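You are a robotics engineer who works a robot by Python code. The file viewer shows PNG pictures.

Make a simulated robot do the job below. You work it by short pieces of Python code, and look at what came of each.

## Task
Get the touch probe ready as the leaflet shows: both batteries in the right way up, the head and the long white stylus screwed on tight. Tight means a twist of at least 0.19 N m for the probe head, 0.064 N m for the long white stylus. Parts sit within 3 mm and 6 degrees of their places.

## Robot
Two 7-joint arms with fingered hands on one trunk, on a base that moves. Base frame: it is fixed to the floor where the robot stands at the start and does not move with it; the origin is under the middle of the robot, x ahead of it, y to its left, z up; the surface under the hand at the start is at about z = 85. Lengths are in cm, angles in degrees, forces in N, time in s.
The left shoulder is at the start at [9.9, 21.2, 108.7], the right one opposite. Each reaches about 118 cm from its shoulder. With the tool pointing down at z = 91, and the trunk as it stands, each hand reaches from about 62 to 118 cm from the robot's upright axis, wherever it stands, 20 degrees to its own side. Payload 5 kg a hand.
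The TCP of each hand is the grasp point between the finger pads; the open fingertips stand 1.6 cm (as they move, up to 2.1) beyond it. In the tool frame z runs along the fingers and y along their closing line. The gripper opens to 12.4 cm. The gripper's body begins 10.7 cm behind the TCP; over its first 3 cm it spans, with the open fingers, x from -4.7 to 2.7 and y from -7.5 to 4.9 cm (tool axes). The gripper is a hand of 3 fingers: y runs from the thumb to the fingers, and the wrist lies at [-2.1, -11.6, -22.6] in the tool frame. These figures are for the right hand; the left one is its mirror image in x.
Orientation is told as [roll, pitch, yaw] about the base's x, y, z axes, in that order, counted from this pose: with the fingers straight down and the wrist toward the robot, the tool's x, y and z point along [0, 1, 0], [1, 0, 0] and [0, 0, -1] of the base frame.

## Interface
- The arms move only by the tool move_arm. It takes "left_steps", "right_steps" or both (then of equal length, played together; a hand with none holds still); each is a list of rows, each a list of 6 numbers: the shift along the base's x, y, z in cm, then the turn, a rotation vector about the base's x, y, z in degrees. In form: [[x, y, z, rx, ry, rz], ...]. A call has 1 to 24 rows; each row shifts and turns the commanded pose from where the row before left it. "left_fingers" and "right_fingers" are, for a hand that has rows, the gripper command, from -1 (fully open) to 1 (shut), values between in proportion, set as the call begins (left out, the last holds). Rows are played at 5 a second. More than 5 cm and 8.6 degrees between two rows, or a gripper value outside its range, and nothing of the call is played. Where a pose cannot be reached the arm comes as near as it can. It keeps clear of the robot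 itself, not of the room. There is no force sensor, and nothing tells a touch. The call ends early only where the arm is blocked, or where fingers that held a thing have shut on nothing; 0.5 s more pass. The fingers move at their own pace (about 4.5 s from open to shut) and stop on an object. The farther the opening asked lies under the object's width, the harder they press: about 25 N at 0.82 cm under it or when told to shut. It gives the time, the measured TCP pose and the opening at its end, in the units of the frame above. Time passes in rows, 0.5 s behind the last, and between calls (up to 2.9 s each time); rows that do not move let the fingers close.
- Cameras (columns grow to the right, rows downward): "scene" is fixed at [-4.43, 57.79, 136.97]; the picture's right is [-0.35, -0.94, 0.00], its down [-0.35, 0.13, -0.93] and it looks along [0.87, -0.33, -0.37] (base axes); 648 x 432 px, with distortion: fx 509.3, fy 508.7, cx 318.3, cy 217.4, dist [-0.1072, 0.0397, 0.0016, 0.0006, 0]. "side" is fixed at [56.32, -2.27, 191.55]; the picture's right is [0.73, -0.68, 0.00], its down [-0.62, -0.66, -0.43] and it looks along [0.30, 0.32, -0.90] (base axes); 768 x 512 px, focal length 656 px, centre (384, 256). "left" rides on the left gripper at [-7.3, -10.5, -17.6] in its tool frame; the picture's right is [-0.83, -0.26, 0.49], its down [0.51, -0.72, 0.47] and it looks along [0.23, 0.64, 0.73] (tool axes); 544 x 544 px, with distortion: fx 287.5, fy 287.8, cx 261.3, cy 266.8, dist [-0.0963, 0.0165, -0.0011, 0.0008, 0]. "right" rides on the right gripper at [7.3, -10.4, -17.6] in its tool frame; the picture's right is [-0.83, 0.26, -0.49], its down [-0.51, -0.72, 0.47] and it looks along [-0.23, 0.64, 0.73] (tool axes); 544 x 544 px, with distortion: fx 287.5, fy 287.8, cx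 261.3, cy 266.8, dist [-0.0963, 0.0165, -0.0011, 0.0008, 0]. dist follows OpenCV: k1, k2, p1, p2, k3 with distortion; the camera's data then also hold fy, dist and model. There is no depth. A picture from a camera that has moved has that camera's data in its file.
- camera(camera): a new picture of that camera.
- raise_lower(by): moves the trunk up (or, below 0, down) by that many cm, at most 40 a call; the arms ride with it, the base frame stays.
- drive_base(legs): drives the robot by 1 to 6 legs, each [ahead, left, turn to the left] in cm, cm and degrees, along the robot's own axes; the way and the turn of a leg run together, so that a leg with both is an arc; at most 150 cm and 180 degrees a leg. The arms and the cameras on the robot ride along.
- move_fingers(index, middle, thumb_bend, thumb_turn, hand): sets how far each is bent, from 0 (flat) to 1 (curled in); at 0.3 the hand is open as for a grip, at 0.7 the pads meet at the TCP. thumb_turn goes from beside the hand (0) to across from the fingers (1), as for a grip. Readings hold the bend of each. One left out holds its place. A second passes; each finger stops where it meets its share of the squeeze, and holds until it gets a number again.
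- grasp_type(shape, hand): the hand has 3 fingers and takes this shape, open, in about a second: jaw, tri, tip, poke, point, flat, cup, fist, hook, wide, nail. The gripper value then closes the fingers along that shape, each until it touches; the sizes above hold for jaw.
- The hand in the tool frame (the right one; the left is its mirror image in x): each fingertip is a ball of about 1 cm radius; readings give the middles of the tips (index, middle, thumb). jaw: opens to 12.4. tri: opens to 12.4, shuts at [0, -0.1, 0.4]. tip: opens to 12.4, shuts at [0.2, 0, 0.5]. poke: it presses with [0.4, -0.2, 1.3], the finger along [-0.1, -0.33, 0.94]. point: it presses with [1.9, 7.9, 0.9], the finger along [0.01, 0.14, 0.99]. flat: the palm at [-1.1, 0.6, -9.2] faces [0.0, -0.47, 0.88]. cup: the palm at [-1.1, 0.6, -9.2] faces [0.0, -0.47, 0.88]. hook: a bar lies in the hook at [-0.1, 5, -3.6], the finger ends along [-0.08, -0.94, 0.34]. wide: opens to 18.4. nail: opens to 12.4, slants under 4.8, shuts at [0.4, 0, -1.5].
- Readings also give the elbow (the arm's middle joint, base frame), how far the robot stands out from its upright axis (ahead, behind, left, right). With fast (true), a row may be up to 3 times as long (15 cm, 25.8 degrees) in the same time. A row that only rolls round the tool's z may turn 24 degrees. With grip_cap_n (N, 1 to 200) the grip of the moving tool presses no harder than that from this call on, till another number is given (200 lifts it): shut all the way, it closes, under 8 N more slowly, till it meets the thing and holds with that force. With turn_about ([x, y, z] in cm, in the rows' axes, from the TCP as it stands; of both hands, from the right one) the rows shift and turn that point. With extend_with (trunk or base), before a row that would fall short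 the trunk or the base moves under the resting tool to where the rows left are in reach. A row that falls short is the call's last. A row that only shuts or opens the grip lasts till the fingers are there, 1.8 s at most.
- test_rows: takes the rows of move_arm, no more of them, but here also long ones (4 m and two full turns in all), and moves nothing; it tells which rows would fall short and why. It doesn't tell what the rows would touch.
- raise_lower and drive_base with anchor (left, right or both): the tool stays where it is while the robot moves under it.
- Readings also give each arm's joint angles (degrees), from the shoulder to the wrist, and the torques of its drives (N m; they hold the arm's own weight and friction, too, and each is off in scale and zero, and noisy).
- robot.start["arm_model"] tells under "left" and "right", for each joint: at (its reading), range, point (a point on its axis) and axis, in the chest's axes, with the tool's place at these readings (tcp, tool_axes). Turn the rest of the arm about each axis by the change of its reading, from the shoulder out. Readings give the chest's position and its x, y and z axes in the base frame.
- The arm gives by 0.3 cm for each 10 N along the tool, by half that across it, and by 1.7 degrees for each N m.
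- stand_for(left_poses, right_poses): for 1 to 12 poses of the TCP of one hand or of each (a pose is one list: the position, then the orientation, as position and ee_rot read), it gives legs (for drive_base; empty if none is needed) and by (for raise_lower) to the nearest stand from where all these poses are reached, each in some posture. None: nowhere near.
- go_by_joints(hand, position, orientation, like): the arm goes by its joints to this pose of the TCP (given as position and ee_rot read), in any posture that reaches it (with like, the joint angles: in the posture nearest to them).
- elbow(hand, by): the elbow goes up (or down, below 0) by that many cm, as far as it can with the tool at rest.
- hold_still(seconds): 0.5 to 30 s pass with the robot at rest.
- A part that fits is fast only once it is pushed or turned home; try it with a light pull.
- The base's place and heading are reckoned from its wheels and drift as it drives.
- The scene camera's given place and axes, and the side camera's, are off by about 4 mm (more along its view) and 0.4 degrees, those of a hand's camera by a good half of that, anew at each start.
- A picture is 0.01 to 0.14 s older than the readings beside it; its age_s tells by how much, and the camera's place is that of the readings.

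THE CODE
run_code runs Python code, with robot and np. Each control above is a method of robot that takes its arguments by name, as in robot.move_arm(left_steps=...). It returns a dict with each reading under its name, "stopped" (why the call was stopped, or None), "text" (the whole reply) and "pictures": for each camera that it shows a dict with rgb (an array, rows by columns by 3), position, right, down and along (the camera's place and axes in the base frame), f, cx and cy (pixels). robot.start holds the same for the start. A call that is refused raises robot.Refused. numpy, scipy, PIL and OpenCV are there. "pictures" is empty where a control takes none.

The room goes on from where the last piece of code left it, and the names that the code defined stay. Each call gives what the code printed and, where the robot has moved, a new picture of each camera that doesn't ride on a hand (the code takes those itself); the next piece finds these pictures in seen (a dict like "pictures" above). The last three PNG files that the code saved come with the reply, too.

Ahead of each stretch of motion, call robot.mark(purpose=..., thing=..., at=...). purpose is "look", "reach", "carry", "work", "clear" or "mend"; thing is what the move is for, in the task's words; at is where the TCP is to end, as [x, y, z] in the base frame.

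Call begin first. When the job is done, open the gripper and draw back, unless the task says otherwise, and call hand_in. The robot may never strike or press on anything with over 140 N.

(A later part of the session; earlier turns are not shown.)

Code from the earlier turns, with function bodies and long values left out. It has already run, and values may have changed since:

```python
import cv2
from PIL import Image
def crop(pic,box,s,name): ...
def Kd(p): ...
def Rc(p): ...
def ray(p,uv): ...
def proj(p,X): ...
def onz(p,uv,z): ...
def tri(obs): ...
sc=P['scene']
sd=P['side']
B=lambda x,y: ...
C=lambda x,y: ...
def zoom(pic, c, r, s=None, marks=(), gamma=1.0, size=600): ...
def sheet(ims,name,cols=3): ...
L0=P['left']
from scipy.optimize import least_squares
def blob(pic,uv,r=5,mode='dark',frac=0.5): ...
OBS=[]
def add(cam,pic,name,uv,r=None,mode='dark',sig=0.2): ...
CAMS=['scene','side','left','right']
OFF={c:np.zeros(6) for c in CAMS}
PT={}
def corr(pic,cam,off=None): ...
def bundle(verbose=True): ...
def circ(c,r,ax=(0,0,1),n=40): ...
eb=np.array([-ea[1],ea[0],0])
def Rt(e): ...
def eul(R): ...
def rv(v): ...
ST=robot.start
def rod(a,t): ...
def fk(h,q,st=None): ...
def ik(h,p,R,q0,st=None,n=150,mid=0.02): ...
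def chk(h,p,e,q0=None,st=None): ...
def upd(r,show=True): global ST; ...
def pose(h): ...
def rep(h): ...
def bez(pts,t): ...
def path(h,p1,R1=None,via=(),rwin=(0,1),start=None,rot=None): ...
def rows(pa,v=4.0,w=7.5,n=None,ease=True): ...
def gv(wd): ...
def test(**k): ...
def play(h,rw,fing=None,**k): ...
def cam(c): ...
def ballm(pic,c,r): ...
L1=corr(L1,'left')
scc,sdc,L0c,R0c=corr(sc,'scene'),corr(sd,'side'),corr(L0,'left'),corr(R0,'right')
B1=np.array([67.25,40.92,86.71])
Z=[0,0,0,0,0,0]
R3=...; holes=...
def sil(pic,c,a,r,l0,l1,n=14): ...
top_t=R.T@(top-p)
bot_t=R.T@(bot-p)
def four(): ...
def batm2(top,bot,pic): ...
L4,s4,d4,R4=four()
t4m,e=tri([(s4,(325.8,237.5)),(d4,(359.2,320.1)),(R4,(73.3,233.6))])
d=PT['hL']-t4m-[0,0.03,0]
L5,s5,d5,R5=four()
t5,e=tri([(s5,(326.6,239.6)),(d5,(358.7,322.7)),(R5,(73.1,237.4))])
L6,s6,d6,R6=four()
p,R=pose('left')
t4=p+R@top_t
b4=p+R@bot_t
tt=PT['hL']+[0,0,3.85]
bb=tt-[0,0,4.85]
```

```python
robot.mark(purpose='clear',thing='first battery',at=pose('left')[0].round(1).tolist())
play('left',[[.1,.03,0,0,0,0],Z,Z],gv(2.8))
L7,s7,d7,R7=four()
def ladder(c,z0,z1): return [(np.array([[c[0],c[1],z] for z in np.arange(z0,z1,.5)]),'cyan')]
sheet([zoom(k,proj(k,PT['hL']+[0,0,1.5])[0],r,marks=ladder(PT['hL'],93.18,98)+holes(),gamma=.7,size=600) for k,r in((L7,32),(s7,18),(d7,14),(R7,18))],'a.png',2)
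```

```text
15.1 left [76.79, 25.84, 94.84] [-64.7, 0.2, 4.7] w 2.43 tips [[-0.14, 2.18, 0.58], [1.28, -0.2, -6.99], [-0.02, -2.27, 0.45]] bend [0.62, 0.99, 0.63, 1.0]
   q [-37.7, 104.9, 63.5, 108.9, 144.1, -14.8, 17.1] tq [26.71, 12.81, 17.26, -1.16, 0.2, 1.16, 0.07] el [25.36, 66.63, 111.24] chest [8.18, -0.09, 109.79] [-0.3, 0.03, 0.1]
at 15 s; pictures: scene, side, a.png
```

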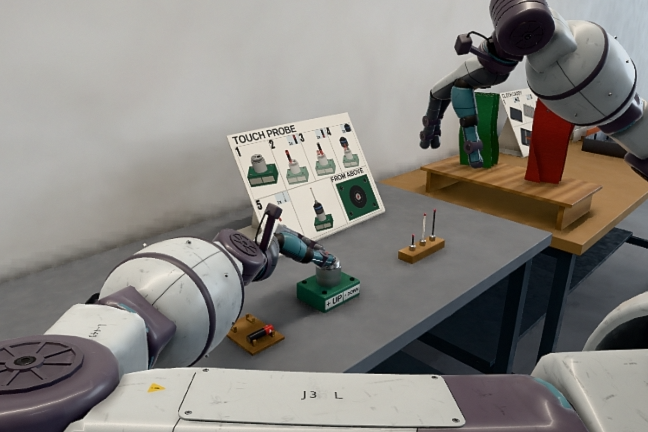

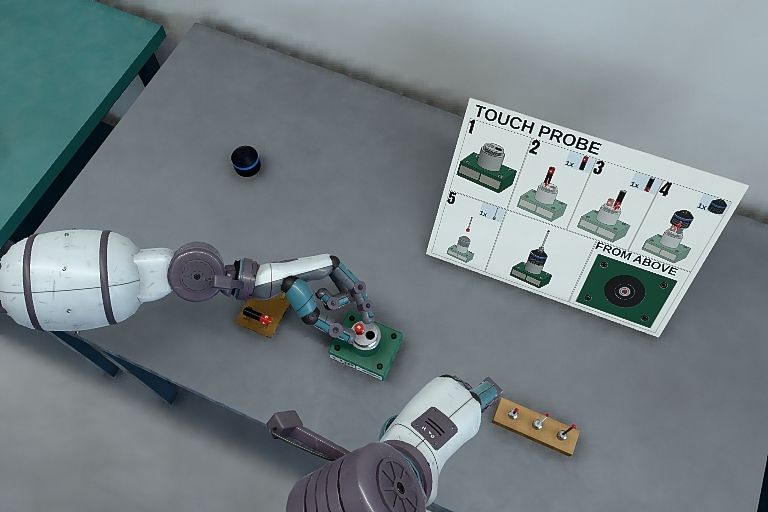

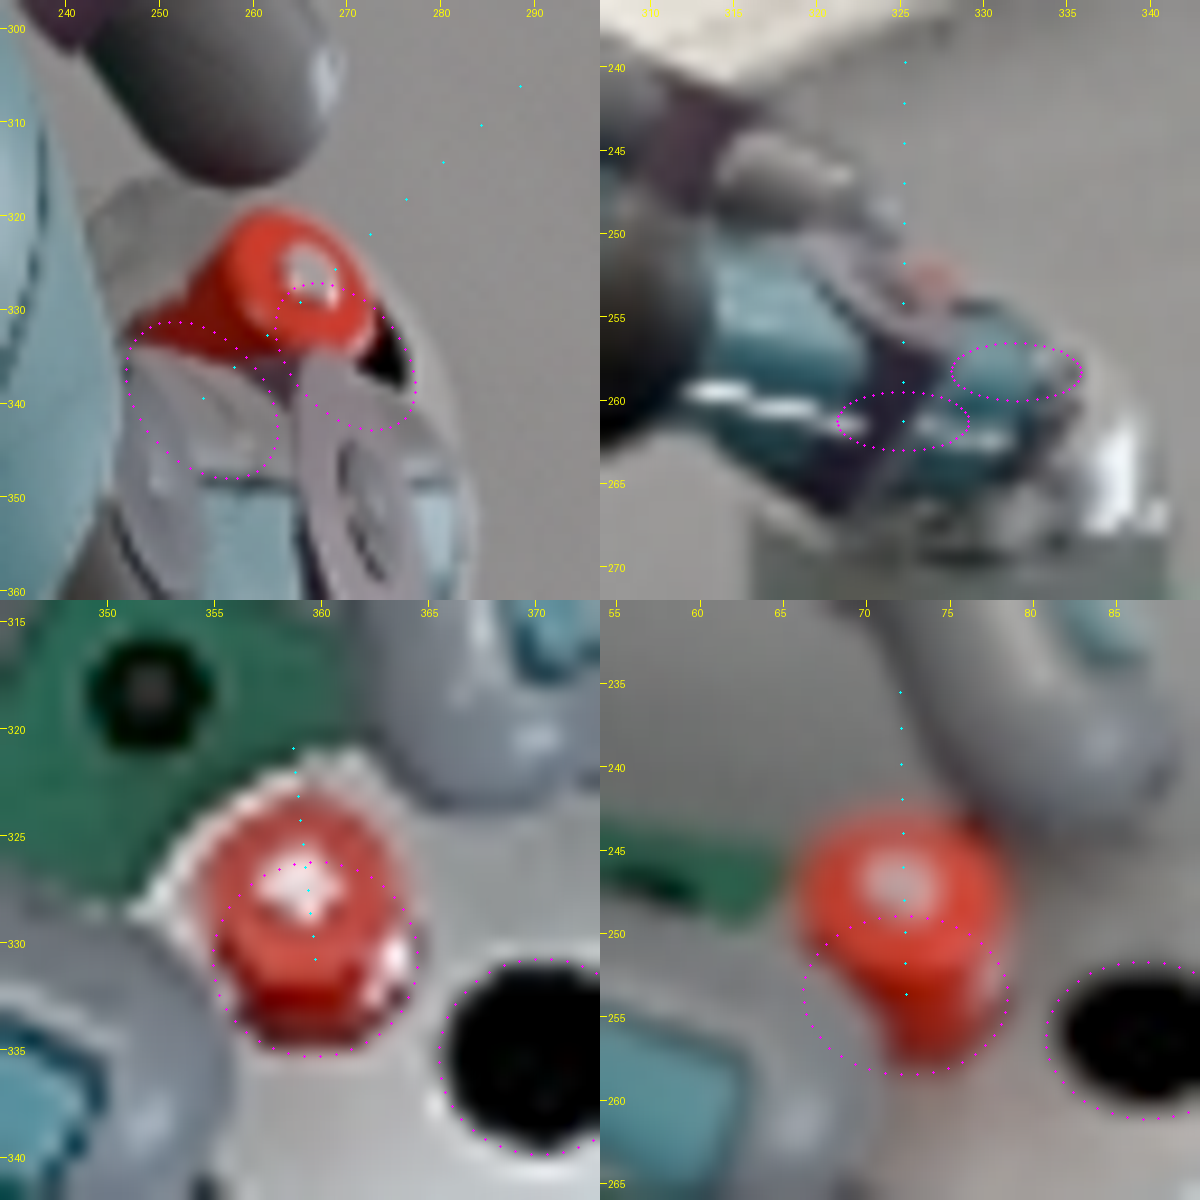

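```python
A=lambda x,y:(415+x/4,85+y/4)
cs=[]
for a,b,c in [(A(222,51),B(83,178),(157,18.5)),(A(1336,402),B(688,61),(345.5,118)),(A(975,1010),B(877,556),None),(A(44,676),B(313,795),(117.7,190))]:
    X,e=tri([(sdc,a),(scc,b)]+([(R0c,c)] if c else []));cs.append(X);print(X,e)
cs=np.array(cs)
def rect(pic,u0,u1,v0,v1,W=1500):
    wd=np.linalg.norm(cs[1]-cs[0])*(u1-u0);ht=np.linalg.norm(cs[3]-cs[0])*(v1-v0);Hh=int(W*ht/wd)
    U,V=np.meshgrid(np.linspace(u0,u1,60),np.linspace(v0,v1,40));U=U.reshape(-1,1);V=V.reshape(-1,1)
    X=cs[0]*(1-U)*(1-V)+cs[1]*U*(1-V)+cs[2]*U*V+cs[3]*(1-U)*V
    uv=cv2.resize((proj(pic,X)-.5).reshape(40,60,2).astype(np.float32),(W,Hh))
    return Image.fromarray(cv2.remap(pic['rgb'].astype(np.uint8),uv[...,0],uv[...,1],cv2.INTER_CUBIC))
sheet([rect(d7,.25,1,.12,.58),rect(R7,.25,1,.12,.58)],'a.png',1)
sheet([rect(d7,0,.65,.54,1),rect(R7,0,.65,.54,1)],'b.png',1)
rect(L7,0,1,0,1).save('c.png')
```

```text
[110.48  36.37 111.46] [0.03, 0.01, 0.04]
[127.94  -1.58 111.44] [0.1, 0.08, 0.1]
[114.5   -7.88  85.35] [0.02, 0.02]
[96.91 30.23 85.23] [0.04, 0.02, 0.05]
at 15 s; pictures: a.png, b.png, c.png
```

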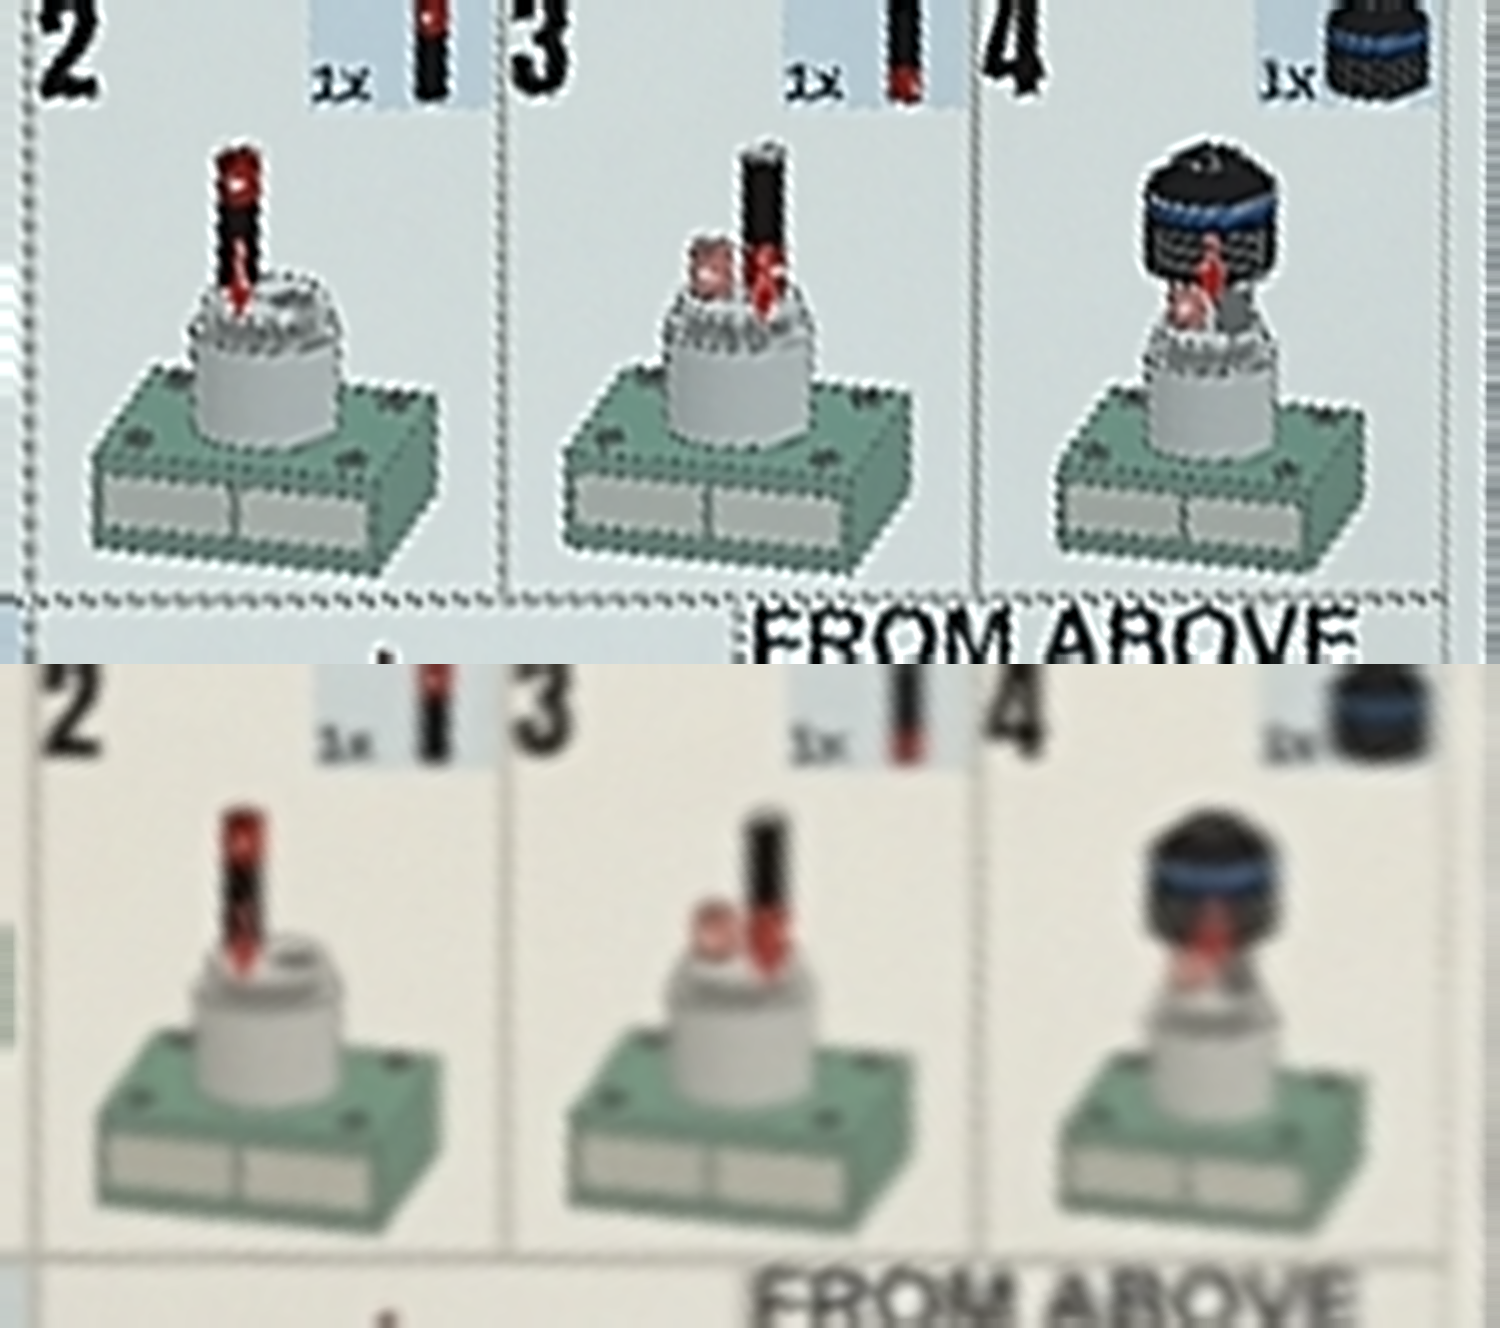

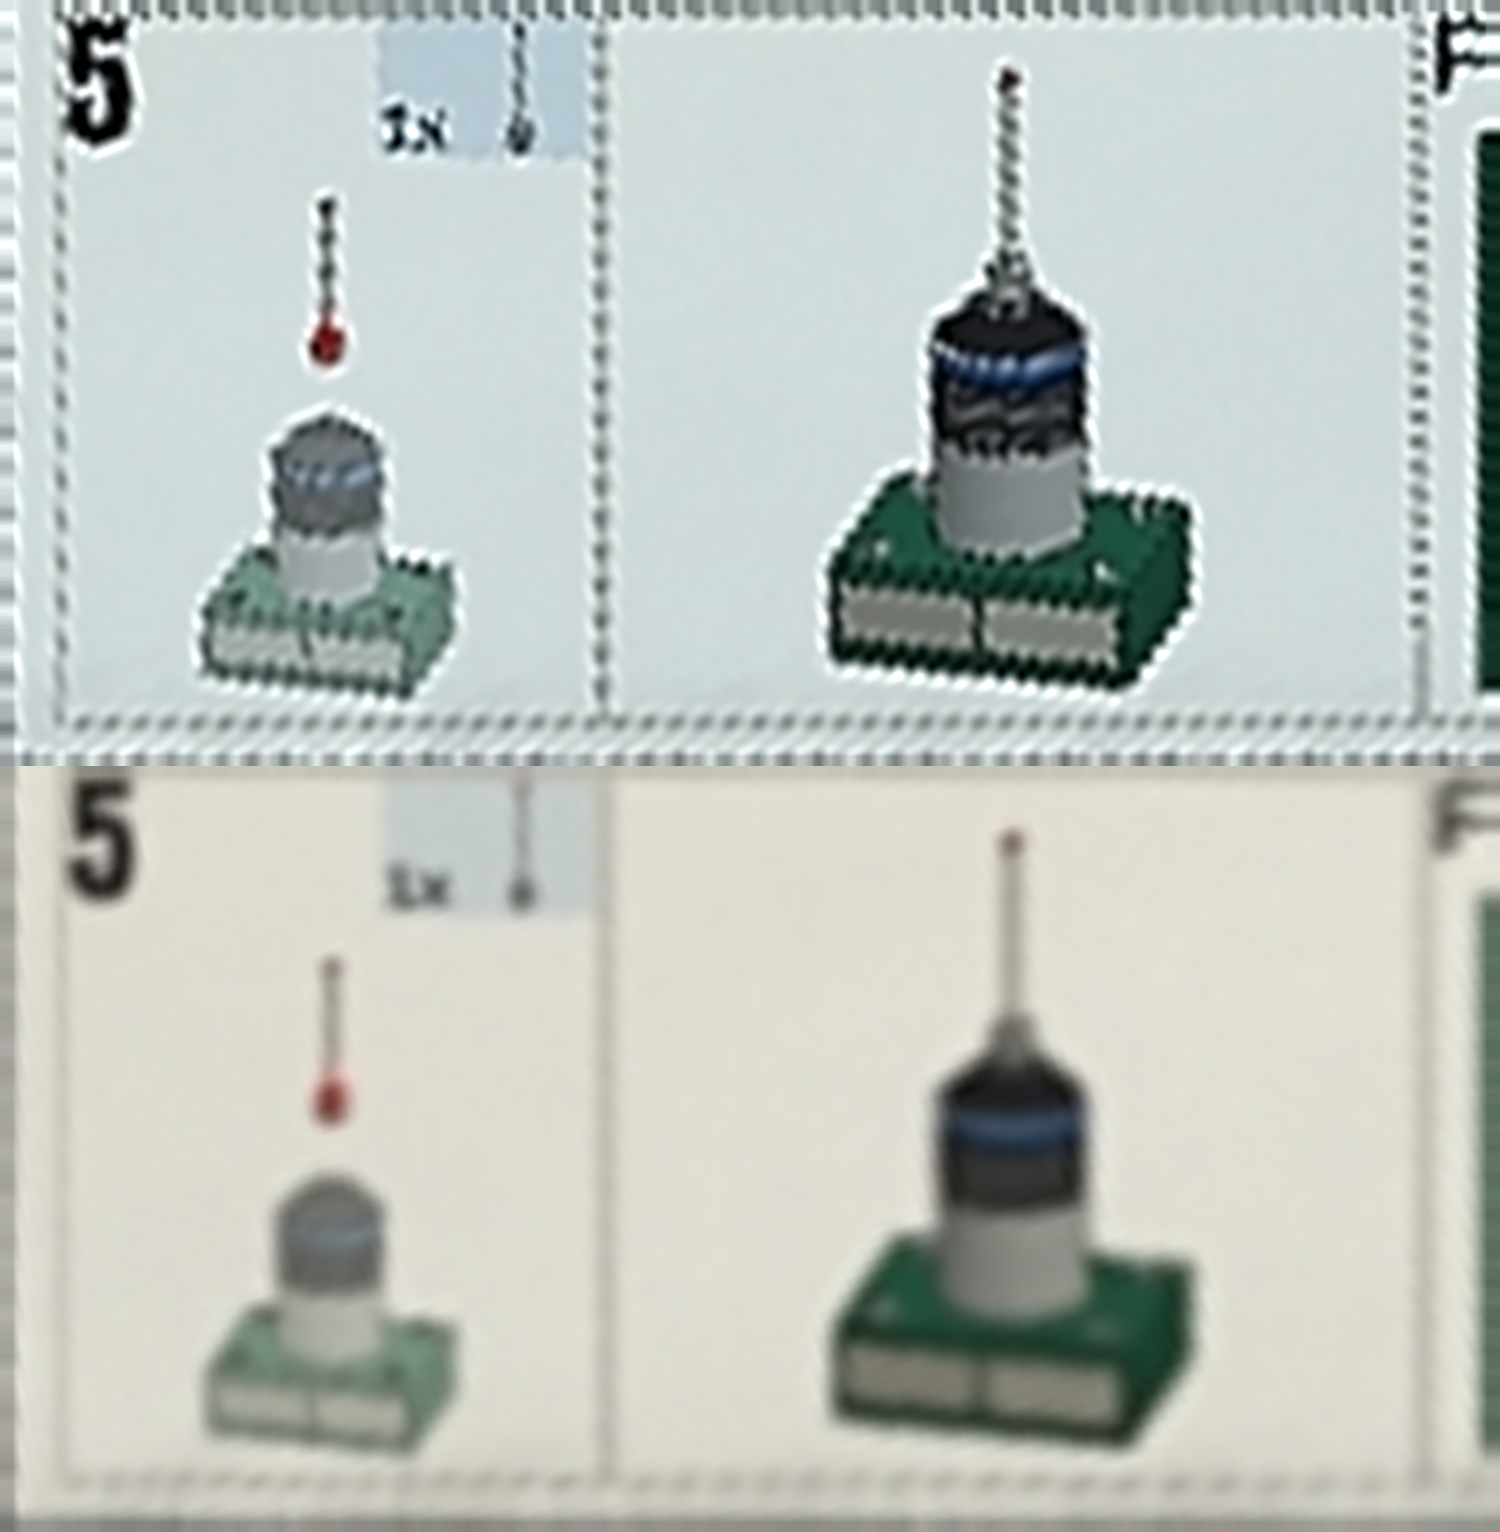

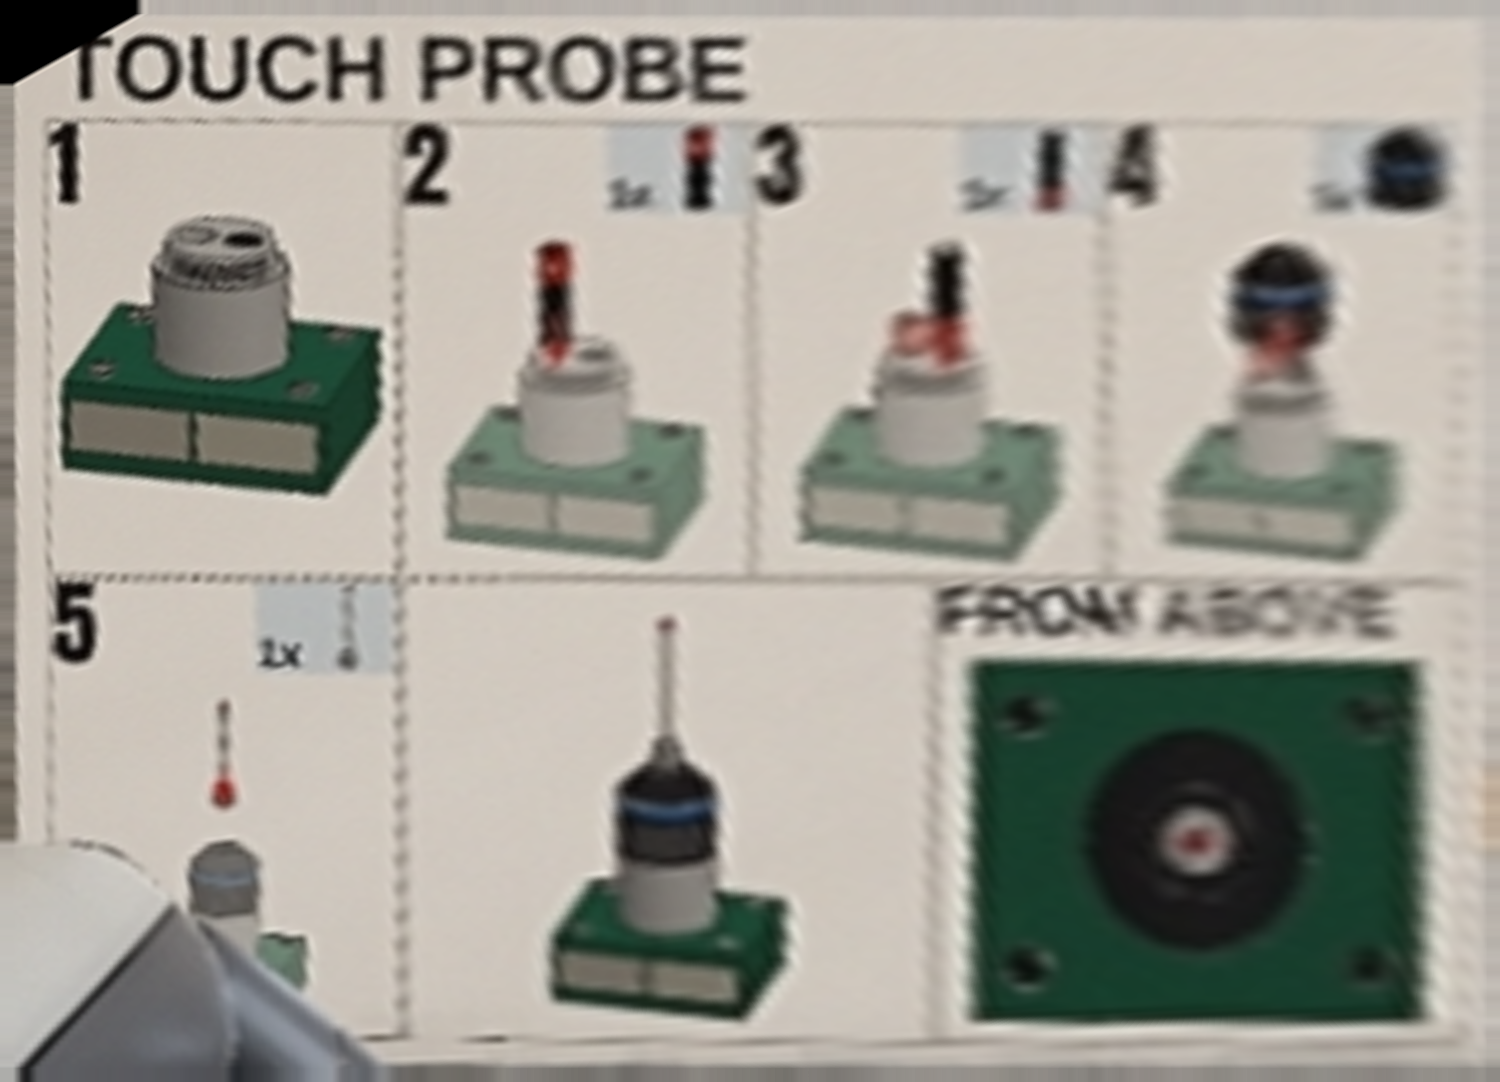

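```python
bundle()
def fakecam(h,p,R,ref):
    p0,Ra=pose(h); D=R@Ra.T; q=dict(ref); q['position']=p+D@(ref['position']-p0)
    for k in('right','down','along'): q[k]=D@ref[k]
    return q
for pp,e in [([81,56,102],[-40,0,10]),([82,56,101],[-45,0,10]),([82,58,102],[-35,0,5])]:
    k=fakecam('left',np.array(pp),Rt(e),L7); print(k['position'],proj(k,[PT['hR'],PT['hR']+[0,0,6],B1]))
pl,Rl=pose('left');pr,Rr=pose('right')
TL=np.array([82,57,101.]);RL=Rt([-45,0,10])
Rp=Rt([-15,0,23.4]); G1=B1+0.35*eb-Rp@np.array([0.05,-0.05,0.48]); pre=G1+[0,0,4.5]+eb*0.6; print(G1)
lw=rows(path('left',TL,RL,via=[pl+[0,7,5]]),n=15); rw=rows(path('right',pre,Rp,via=[pre+[0,-4,17]]),n=15)
print(np.array(lw)[:3],np.abs(np.array(rw)).max(0))
t=test(left_steps=lw,right_steps=rw)
```

```text
rms 0.300094831496609 max 0.8950510609457236
scene [ 0.11 -0.02  0.42  0.06 -0.09 -0.07]
side [ 0.04  0.03  0.22 -0.01  0.05 -0.01]
left [-0.03 -0.1  -0.05  0.09  0.03  0.06]
right [-0.06  0.13 -0.16  0.08  0.08  0.11]
bBL [78.28 29.09 88.58]
bBR [81.23 22.13 88.56]
bFL [73.15 26.92 88.58]
bFR [76.09 19.96 88.58]
ballK [89.41 -7.14 94.67]
ballS [86.32  0.24 90.67]
ballW [87.88 -3.46 94.68]
hL [76.84 25.36 93.13]
hR [77.54 23.67 93.13]
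headtop [85.13 67.07 89.45]
nub3 [77.13 25.64 99.  ]
tBL [73.06 47.13 85.49]
tBR [75.74 40.67 85.45]
tFL [63.91 43.21 85.48]
tFR [66.64 36.84 85.37]
[ 69.71  59.96 120.27] [[519.94 387.95]
 [564.37 365.  ]
 [400.58 526.64]]
[ 70.44  61.51 118.69] [[510.1  403.28]
 [555.66 381.62]
 [393.43 544.49]]
[ 71.24  61.32 120.71] [[545.49 358.47]
 [590.12 332.44]
 [443.81 508.84]]
[67.13 41.33 87.19]
[[0.02 1.01 0.65 1.3  0.15 0.35]
 [0.15 2.14 1.06 2.29 0.27 0.61]
 [0.25 2.23 0.83 1.98 0.24 0.53]] [0.23 3.34 2.98 1.45 0.31 2.26]
every row is in reach
left fingertips at the last pose, as now bent (base frame): [[84.1, 57.0, 100.7], [80.7, 62.7, 104.8], [79.7, 56.4, 100.6]]
right fingertips at the last pose, as now bent (base frame): [[73.1, 45.4, 91.1], [74.2, 43.2, 91.6], [60.3, 39.0, 91.5]]
at 15 s; pictures: scene, side
```

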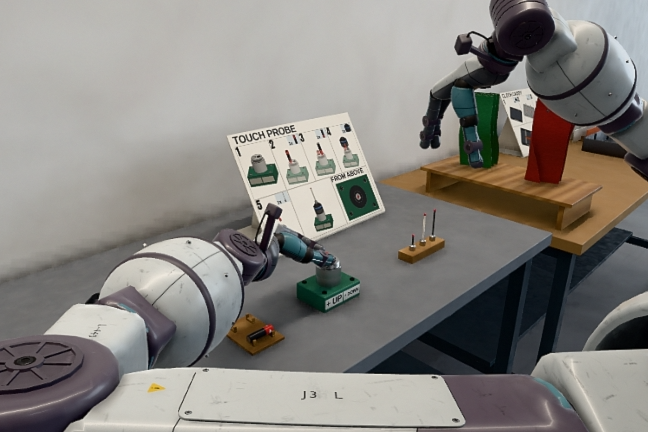

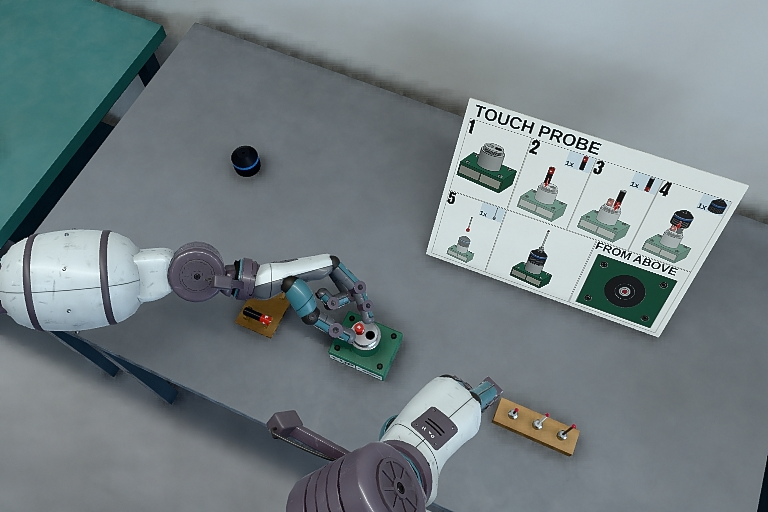

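```python
TL=np.array([82,56,101.]);RL=Rt([-54,0,8])
k=fakecam('left',TL,RL,L7); print(proj(k,[PT['hR'],PT['hR']+[0,0,6]]))
robot.mark(purpose='reach',thing='second battery',at=G1.round(1).tolist())
upd(robot.grasp_type(shape='tip',hand='right'))
lw=rows(path('left',TL,RL,via=[pl+[0,7,5]]),n=13)+[Z,Z]; rw=rows(path('right',pre,Rp,via=[pre+[0,-4,17]]),n=15)
upd(robot.move_arm(left_steps=lw,right_steps=rw,right_fingers=gv(3.2)));rep('left');rep('right')
L8,s8,d8,R8=four()
sheet([Image.fromarray(L8['rgb']).resize((900,900),Image.LANCZOS),Image.fromarray(R8['rgb']).resize((900,900),Image.LANCZOS)],'a.png',2)
B1=np.array([67.27,40.93,86.66])
sheet([zoom(k,proj(k,B1)[0],r,marks=batm2(B1-eb*2.42,B1+eb*2.42,k)+[(np.array([PT[n] for n in('tFL','tFR','tBL','tBR')]),'cyan')],gamma=.7,size=800) for k,r in((R8,70),(s8,36))],'b.png',2)
```

```text
[[468.82 411.5 ]
 [509.57 391.56]]
19.8 left [81.85, 56.16, 101.04] [-54.0, 0.0, 8.0] w 2.6 tips [[-0.2, 2.36, 0.57], [1.31, -0.33, -5.72], [0.03, -2.48, 0.43]] bend [0.6, 0.93, 0.61, 1.0]
   q [-31.1, 103.9, 64.9, 72.9, 149.3, -49.5, 1.3] tq [26.43, 19.83, 17.11, -2.27, 0.97, 1.05, 0.19] el [23.89, 66.6, 113.21] chest [8.25, 0.01, 109.99] [-0.3, 0.03, 0.1]
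19.8 right [66.69, 41.91, 91.72] [-15.3, -0.1, 23.6] w 3.07 tips [[0.2, 2.5, 0.58], [-1.25, -0.38, -5.7], [0.04, -2.73, 0.36]] bend [0.59, 0.93, 0.6, 1.0]
   q [135.5, -17.4, -92.6, 76.8, 60.2, -87.1, 67.3] tq [47.52, 4.38, 26.68, -5.42, -0.58, -0.03, 0.17] el [53.96, -3.59, 115.93] chest [8.25, 0.01, 109.99] [-0.3, 0.03, 0.1]
at 20 s; pictures: scene, side, a.png, b.png
```

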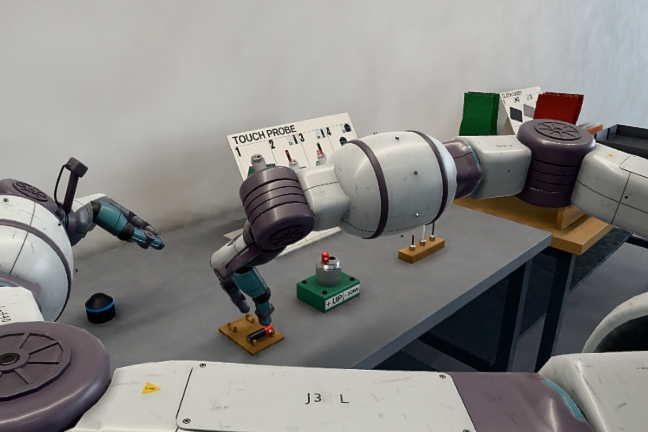

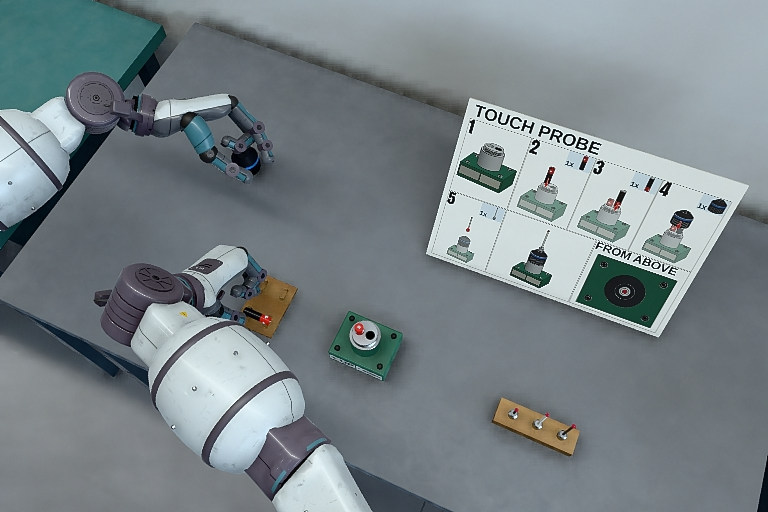

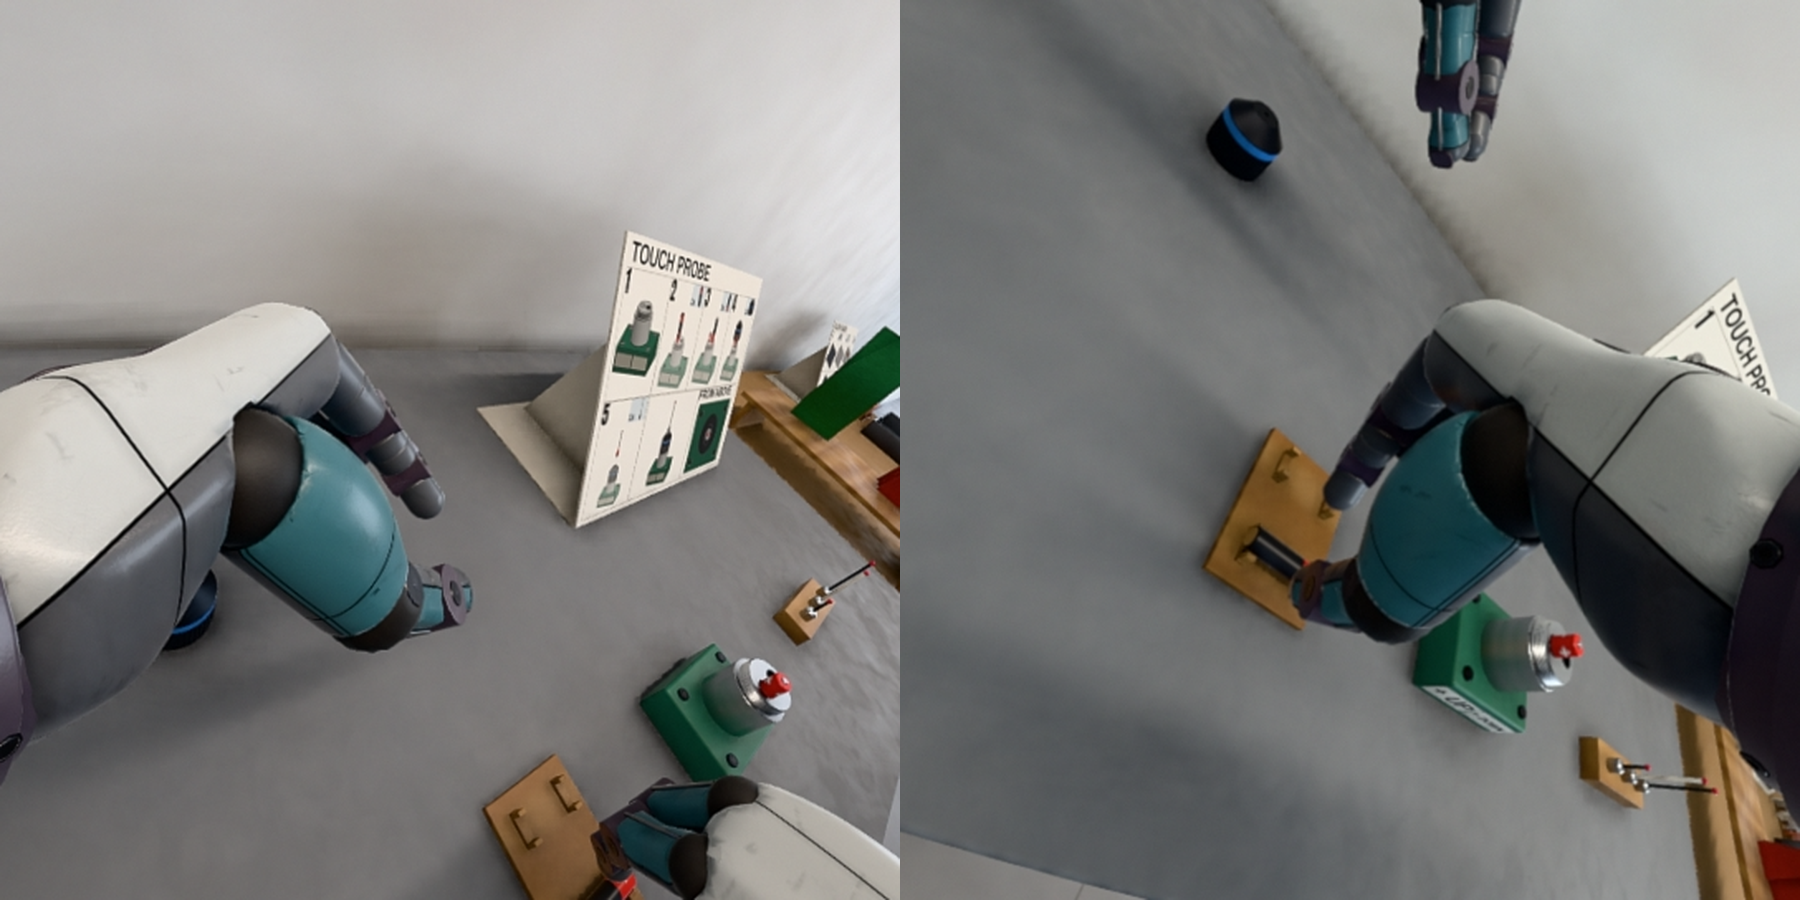

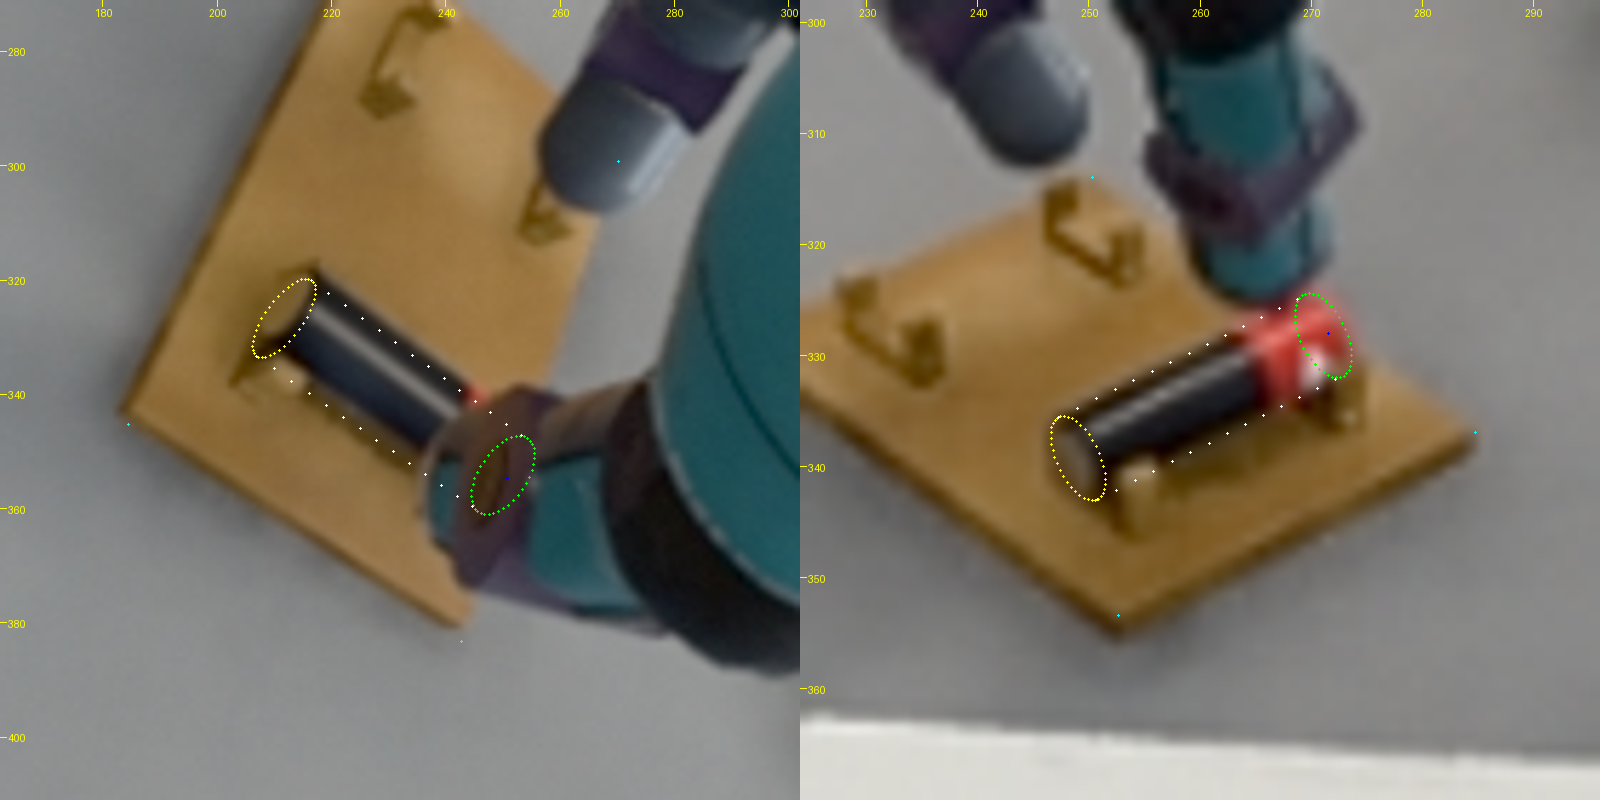

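```python
def bundle(verbose=True):
    names=sorted({o[2] for o in OBS if sum(p[2]==o[2] for p in OBS)>1})
    obs=[o for o in OBS if o[2] in names]
    pics={}
    for o in obs: pics.setdefault(id(o[1].get('raw',o[1])),[]).append(o)
    hp=[k for k,v in pics.items() if v[0][0] in('left','right')]
    X0=[PT.get(n) if n in PT else tri([(o[1],o[3]) for o in obs if o[2]==n])[0] for n in names]
    x0=np.r_[np.concatenate([OFF[c] for c in CAMS]),np.ravel(X0),np.zeros(6*len(hp))]
    sg=np.r_[[.4,.4,.7,.4,.4,.4]*2,[.2,.2,.3,.22,.22,.22]*2]*0.7; nn=24+3*len(names)
    def f(x):
        r=[x[:24]/sg,x[nn:]/np.tile([.07,.07,.07,.08,.08,.08],len(hp))]; X=x[24:nn].reshape(-1,3)
        for k,v in pics.items():
            c=v[0][0]; off=x[6*CAMS.index(c):6*CAMS.index(c)+6]
            if k in hp: off=off+x[nn+6*hp.index(k):nn+6*hp.index(k)+6]
            uv=proj(corr(v[0][1],c,off),X[[names.index(o[2]) for o in v]])
            r.append(((uv-np.array([o[3] for o in v]))/np.array([o[4] for o in v])[:,None]).ravel())
        return np.concatenate(r)
    s=least_squares(f,x0,loss='soft_l1',f_scale=2)
    for i,c in enumerate(CAMS): OFF[c]=s.x[6*i:6*i+6]
    for i,n in enumerate(names): PT[n]=s.x[24+3*i:27+3*i]
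    if verbose:
        print('rms',np.sqrt(np.mean(s.fun**2)),'max',np.abs(s.fun).max())
        for c in CAMS: print(c,OFF[c])
        for n in names: print(n,PT[n])
        print(s.x[nn:].reshape(-1,6))
def auto(c,k,n,r,mode='dark',sig=.35):
    u=proj(k,PT[n])[0]; b,a=blob(k,u,r,mode)
    if b is None: print('none',n);return
    b,a=blob(k,b,r,mode); print(c,n,u,b,round(a))
    if b is not None and np.linalg.norm(b-u)<4: OBS.append((c,k,n,b,sig))
auto('right',R8,'bFL',6);auto('left',L8,'bFL',5);auto('left',L8,'bBL',5)
add('right',R8,'tFL',(184.2,343.3),sig=.8);add('right',R8,'tFR',(243.6,381.3),sig=.8)
auto('right',R8,'ballW',3,'red',.5);auto('right',R8,'ballS',3,'red',.5)
for c,k,u in(('scene',sc,(249,339.8)),('side',sd,(244.8,310.5)),('left',L0,(442,288.7)),('left',L1,(295.8,417.9)),('right',R8,(211.6,325.0))): add(c,k,'b1minus',u,sig=.6)
bundle()
R8=corr(R8,'right'); print(proj(R8,PT['b1minus']),onz(R8,(211.6,325.0),PT['b1minus'][2]))
p,R=pose('right');print(proj(R8,[p+R@np.array(t) for t in ST['right_fingertips']]))
```

```text
right bFL [343.46 409.18] [343.24 406.96] 46
left bFL [441.65 460.45] [442.18 459.84] 44
left bBL [412.41 420.76] [413.03 419.99] 41
right ballW [488.06 474.36] [487.08 472.21] 11
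right ballS [452.98 466.05] [452.1  463.93] 12
rms 0.3217223693148341 max 1.1219539899514075
scene [ 0.08 -0.05  0.41  0.07 -0.09 -0.18]
side [ 0.01  0.04  0.08 -0.05  0.02 -0.03]
left [-0.08 -0.08 -0.04  0.03  0.05  0.02]
right [-0.07  0.14 -0.2   0.11  0.03  0.01]
b1minus [66.35 43.2  86.69]
bBL [78.33 29.13 88.58]
bBR [81.29 22.16 88.54]
bFL [73.2  26.96 88.57]
bFR [76.14 19.99 88.56]
ballK [89.48 -7.16 94.61]
ballS [86.4   0.22 90.59]
ballW [87.95 -3.49 94.6 ]
hL [76.88 25.39 93.13]
hR [77.59 23.7  93.13]
headtop [85.19 67.11 89.53]
nub3 [77.16 25.67 98.98]
tBL [73.11 47.19 85.52]
tBR [75.81 40.73 85.45]
tFL [63.96 43.28 85.47]
tFR [66.69 36.88 85.41]
[[-0.03  0.01 -0.01 -0.01  0.02 -0.03]
 [-0.   -0.02  0.01 -0.03  0.01  0.02]
 [ 0.01 -0.07  0.02 -0.01 -0.01  0.03]
 [ 0.02 -0.   -0.01  0.01 -0.01  0.02]
 [-0.02  0.01 -0.01  0.01  0.02  0.01]
 [ 0.    0.04 -0.02  0.05 -0.02 -0.02]
 [-0.02  0.03 -0.01  0.03  0.01 -0.02]]
[[211.84 325.79]] [66.37 43.26 86.69]
[[265.2  299.98]
 [324.88 309.15]
 [249.81 359.08]]
at 20 s; pictures: none, as the robot has not moved
```

```python
B1=np.array([67.32,41.01,86.69])
G1=B1+0.35*eb-Rp@np.array([0.1,-0.05,0.48]);print(G1)
robot.mark(purpose='reach',thing='second battery',at=G1.round(1).tolist())
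play('right',rows(path('right',G1,Rp),v=1.4))
play('right',[Z],1,grip_cap_n=15)
L9,s9,d9,R9=four()
sheet([zoom(k,proj(k,B1)[0],r,marks=batm2(B1-eb*2.42,B1+eb*2.42,k),gamma=.7,size=700) for k,r in((R9,45),(s9,28))],'b.png',2)
```

```text
[67.22 41.38 87.18]
21.1 right [67.39, 41.52, 87.32] [-14.9, 0.0, 23.5] w 3.11 tips [[0.06, 2.47, 0.59], [-1.25, -0.38, -5.7], [0.04, -2.73, 0.36]] bend [0.59, 0.93, 0.6, 1.0]
   q [130.3, -16.6, -92.9, 77.3, 55.3, -87.0, 67.4] tq [44.84, 1.63, 24.09, -4.51, -0.24, -0.23, 0.03] el [54.76, -4.1, 111.56] chest [8.28, 0.06, 109.84] [-0.3, 0.03, 0.1]
23.0 right [67.36, 41.29, 87.48] [-14.9, 0.0, 23.4] w 0.55 tips [[0.32, 0.94, 0.59], [-1.24, -0.48, -6.43], [-0.06, -1.82, 0.38]] bend [0.68, 0.97, 0.65, 1.0]
   q [130.3, -16.6, -92.8, 77.3, 55.2, -87.1, 67.5] tq [43.32, 1.17, 23.64, -4.68, 0.1, -0.41, -0.03] el [54.62, -3.89, 111.71] chest [8.28, 0.04, 109.84] [-0.3, 0.03, 0.1]
at 23 s; pictures: scene, side, b.png
```

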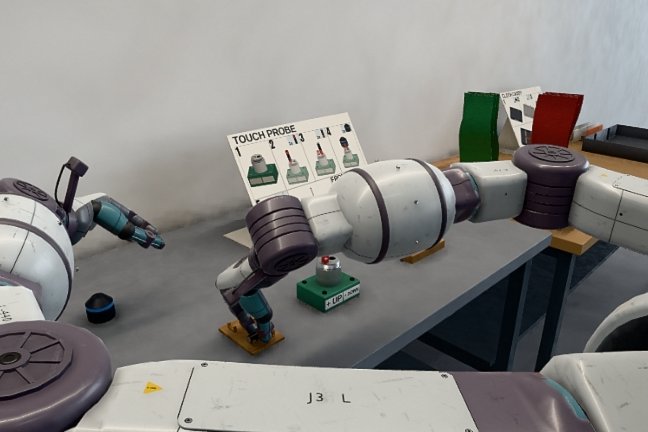

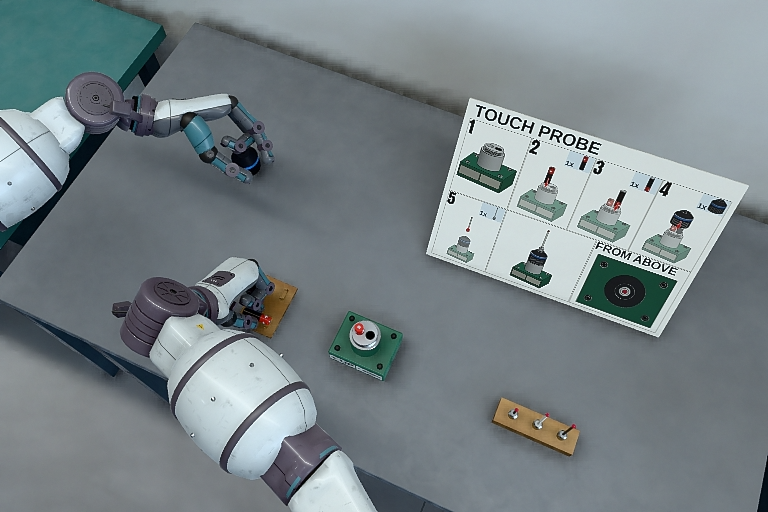

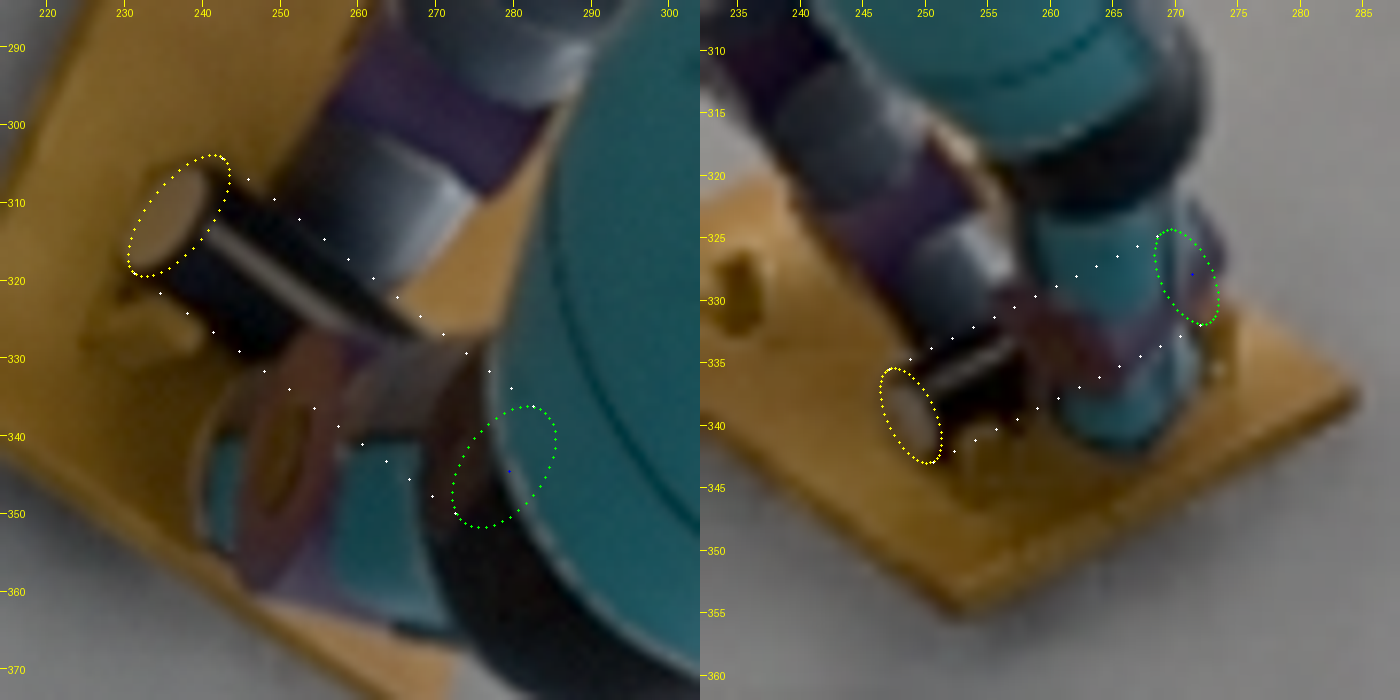

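```python
for i in range(2):
    r=upd(robot.camera(camera='right'));rep('right')
R9b=corr(r['pictures']['right'],'right');L9=cam('left');d9=cam('side');s9=cam('scene')
p,R=pose('right');tp=[p+R@np.array(t) for t in ST['right_fingertips']];print(tp)
sheet([zoom(k,proj(k,B1)[0],r,marks=batm2(B1-eb*2.42,B1+eb*2.42,k)+[(ballm(k,tp[0],.87),'cyan'),(ballm(k,tp[2],1.05),'cyan')],gamma=.55,size=700) for k,r in((R9b,40),(s9,20),(L9,28),(d9,20))],'b.png',2)
```

```text
23.0 right [67.36, 41.29, 87.48] [-14.9, 0.0, 23.4] w 0.55 tips [[0.32, 0.94, 0.59], [-1.24, -0.48, -6.43], [-0.06, -1.82, 0.38]] bend [0.68, 0.97, 0.65, 1.0]
   q [130.3, -16.6, -92.8, 77.3, 55.2, -87.1, 67.5] tq [43.32, 1.17, 23.64, -4.68, 0.1, -0.41, -0.03] el [54.62, -3.89, 111.71] chest [8.28, 0.04, 109.84] [-0.3, 0.03, 0.1]
23.0 right [67.36, 41.29, 87.48] [-14.9, 0.0, 23.4] w 0.55 tips [[0.32, 0.94, 0.59], [-1.24, -0.48, -6.43], [-0.06, -1.82, 0.38]] bend [0.68, 0.97, 0.65, 1.0]
   q [130.3, -16.6, -92.8, 77.3, 55.2, -87.1, 67.5] tq [43.32, 1.17, 23.64, -4.68, 0.1, -0.41, -0.03] el [54.62, -3.89, 111.71] chest [8.28, 0.04, 109.84] [-0.3, 0.03, 0.1]
[array([68.16, 41.81, 86.83]), array([66.74, 41.52, 94.01]), array([65.75, 40.42, 87.13])]
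at 23 s; pictures: b.png
```

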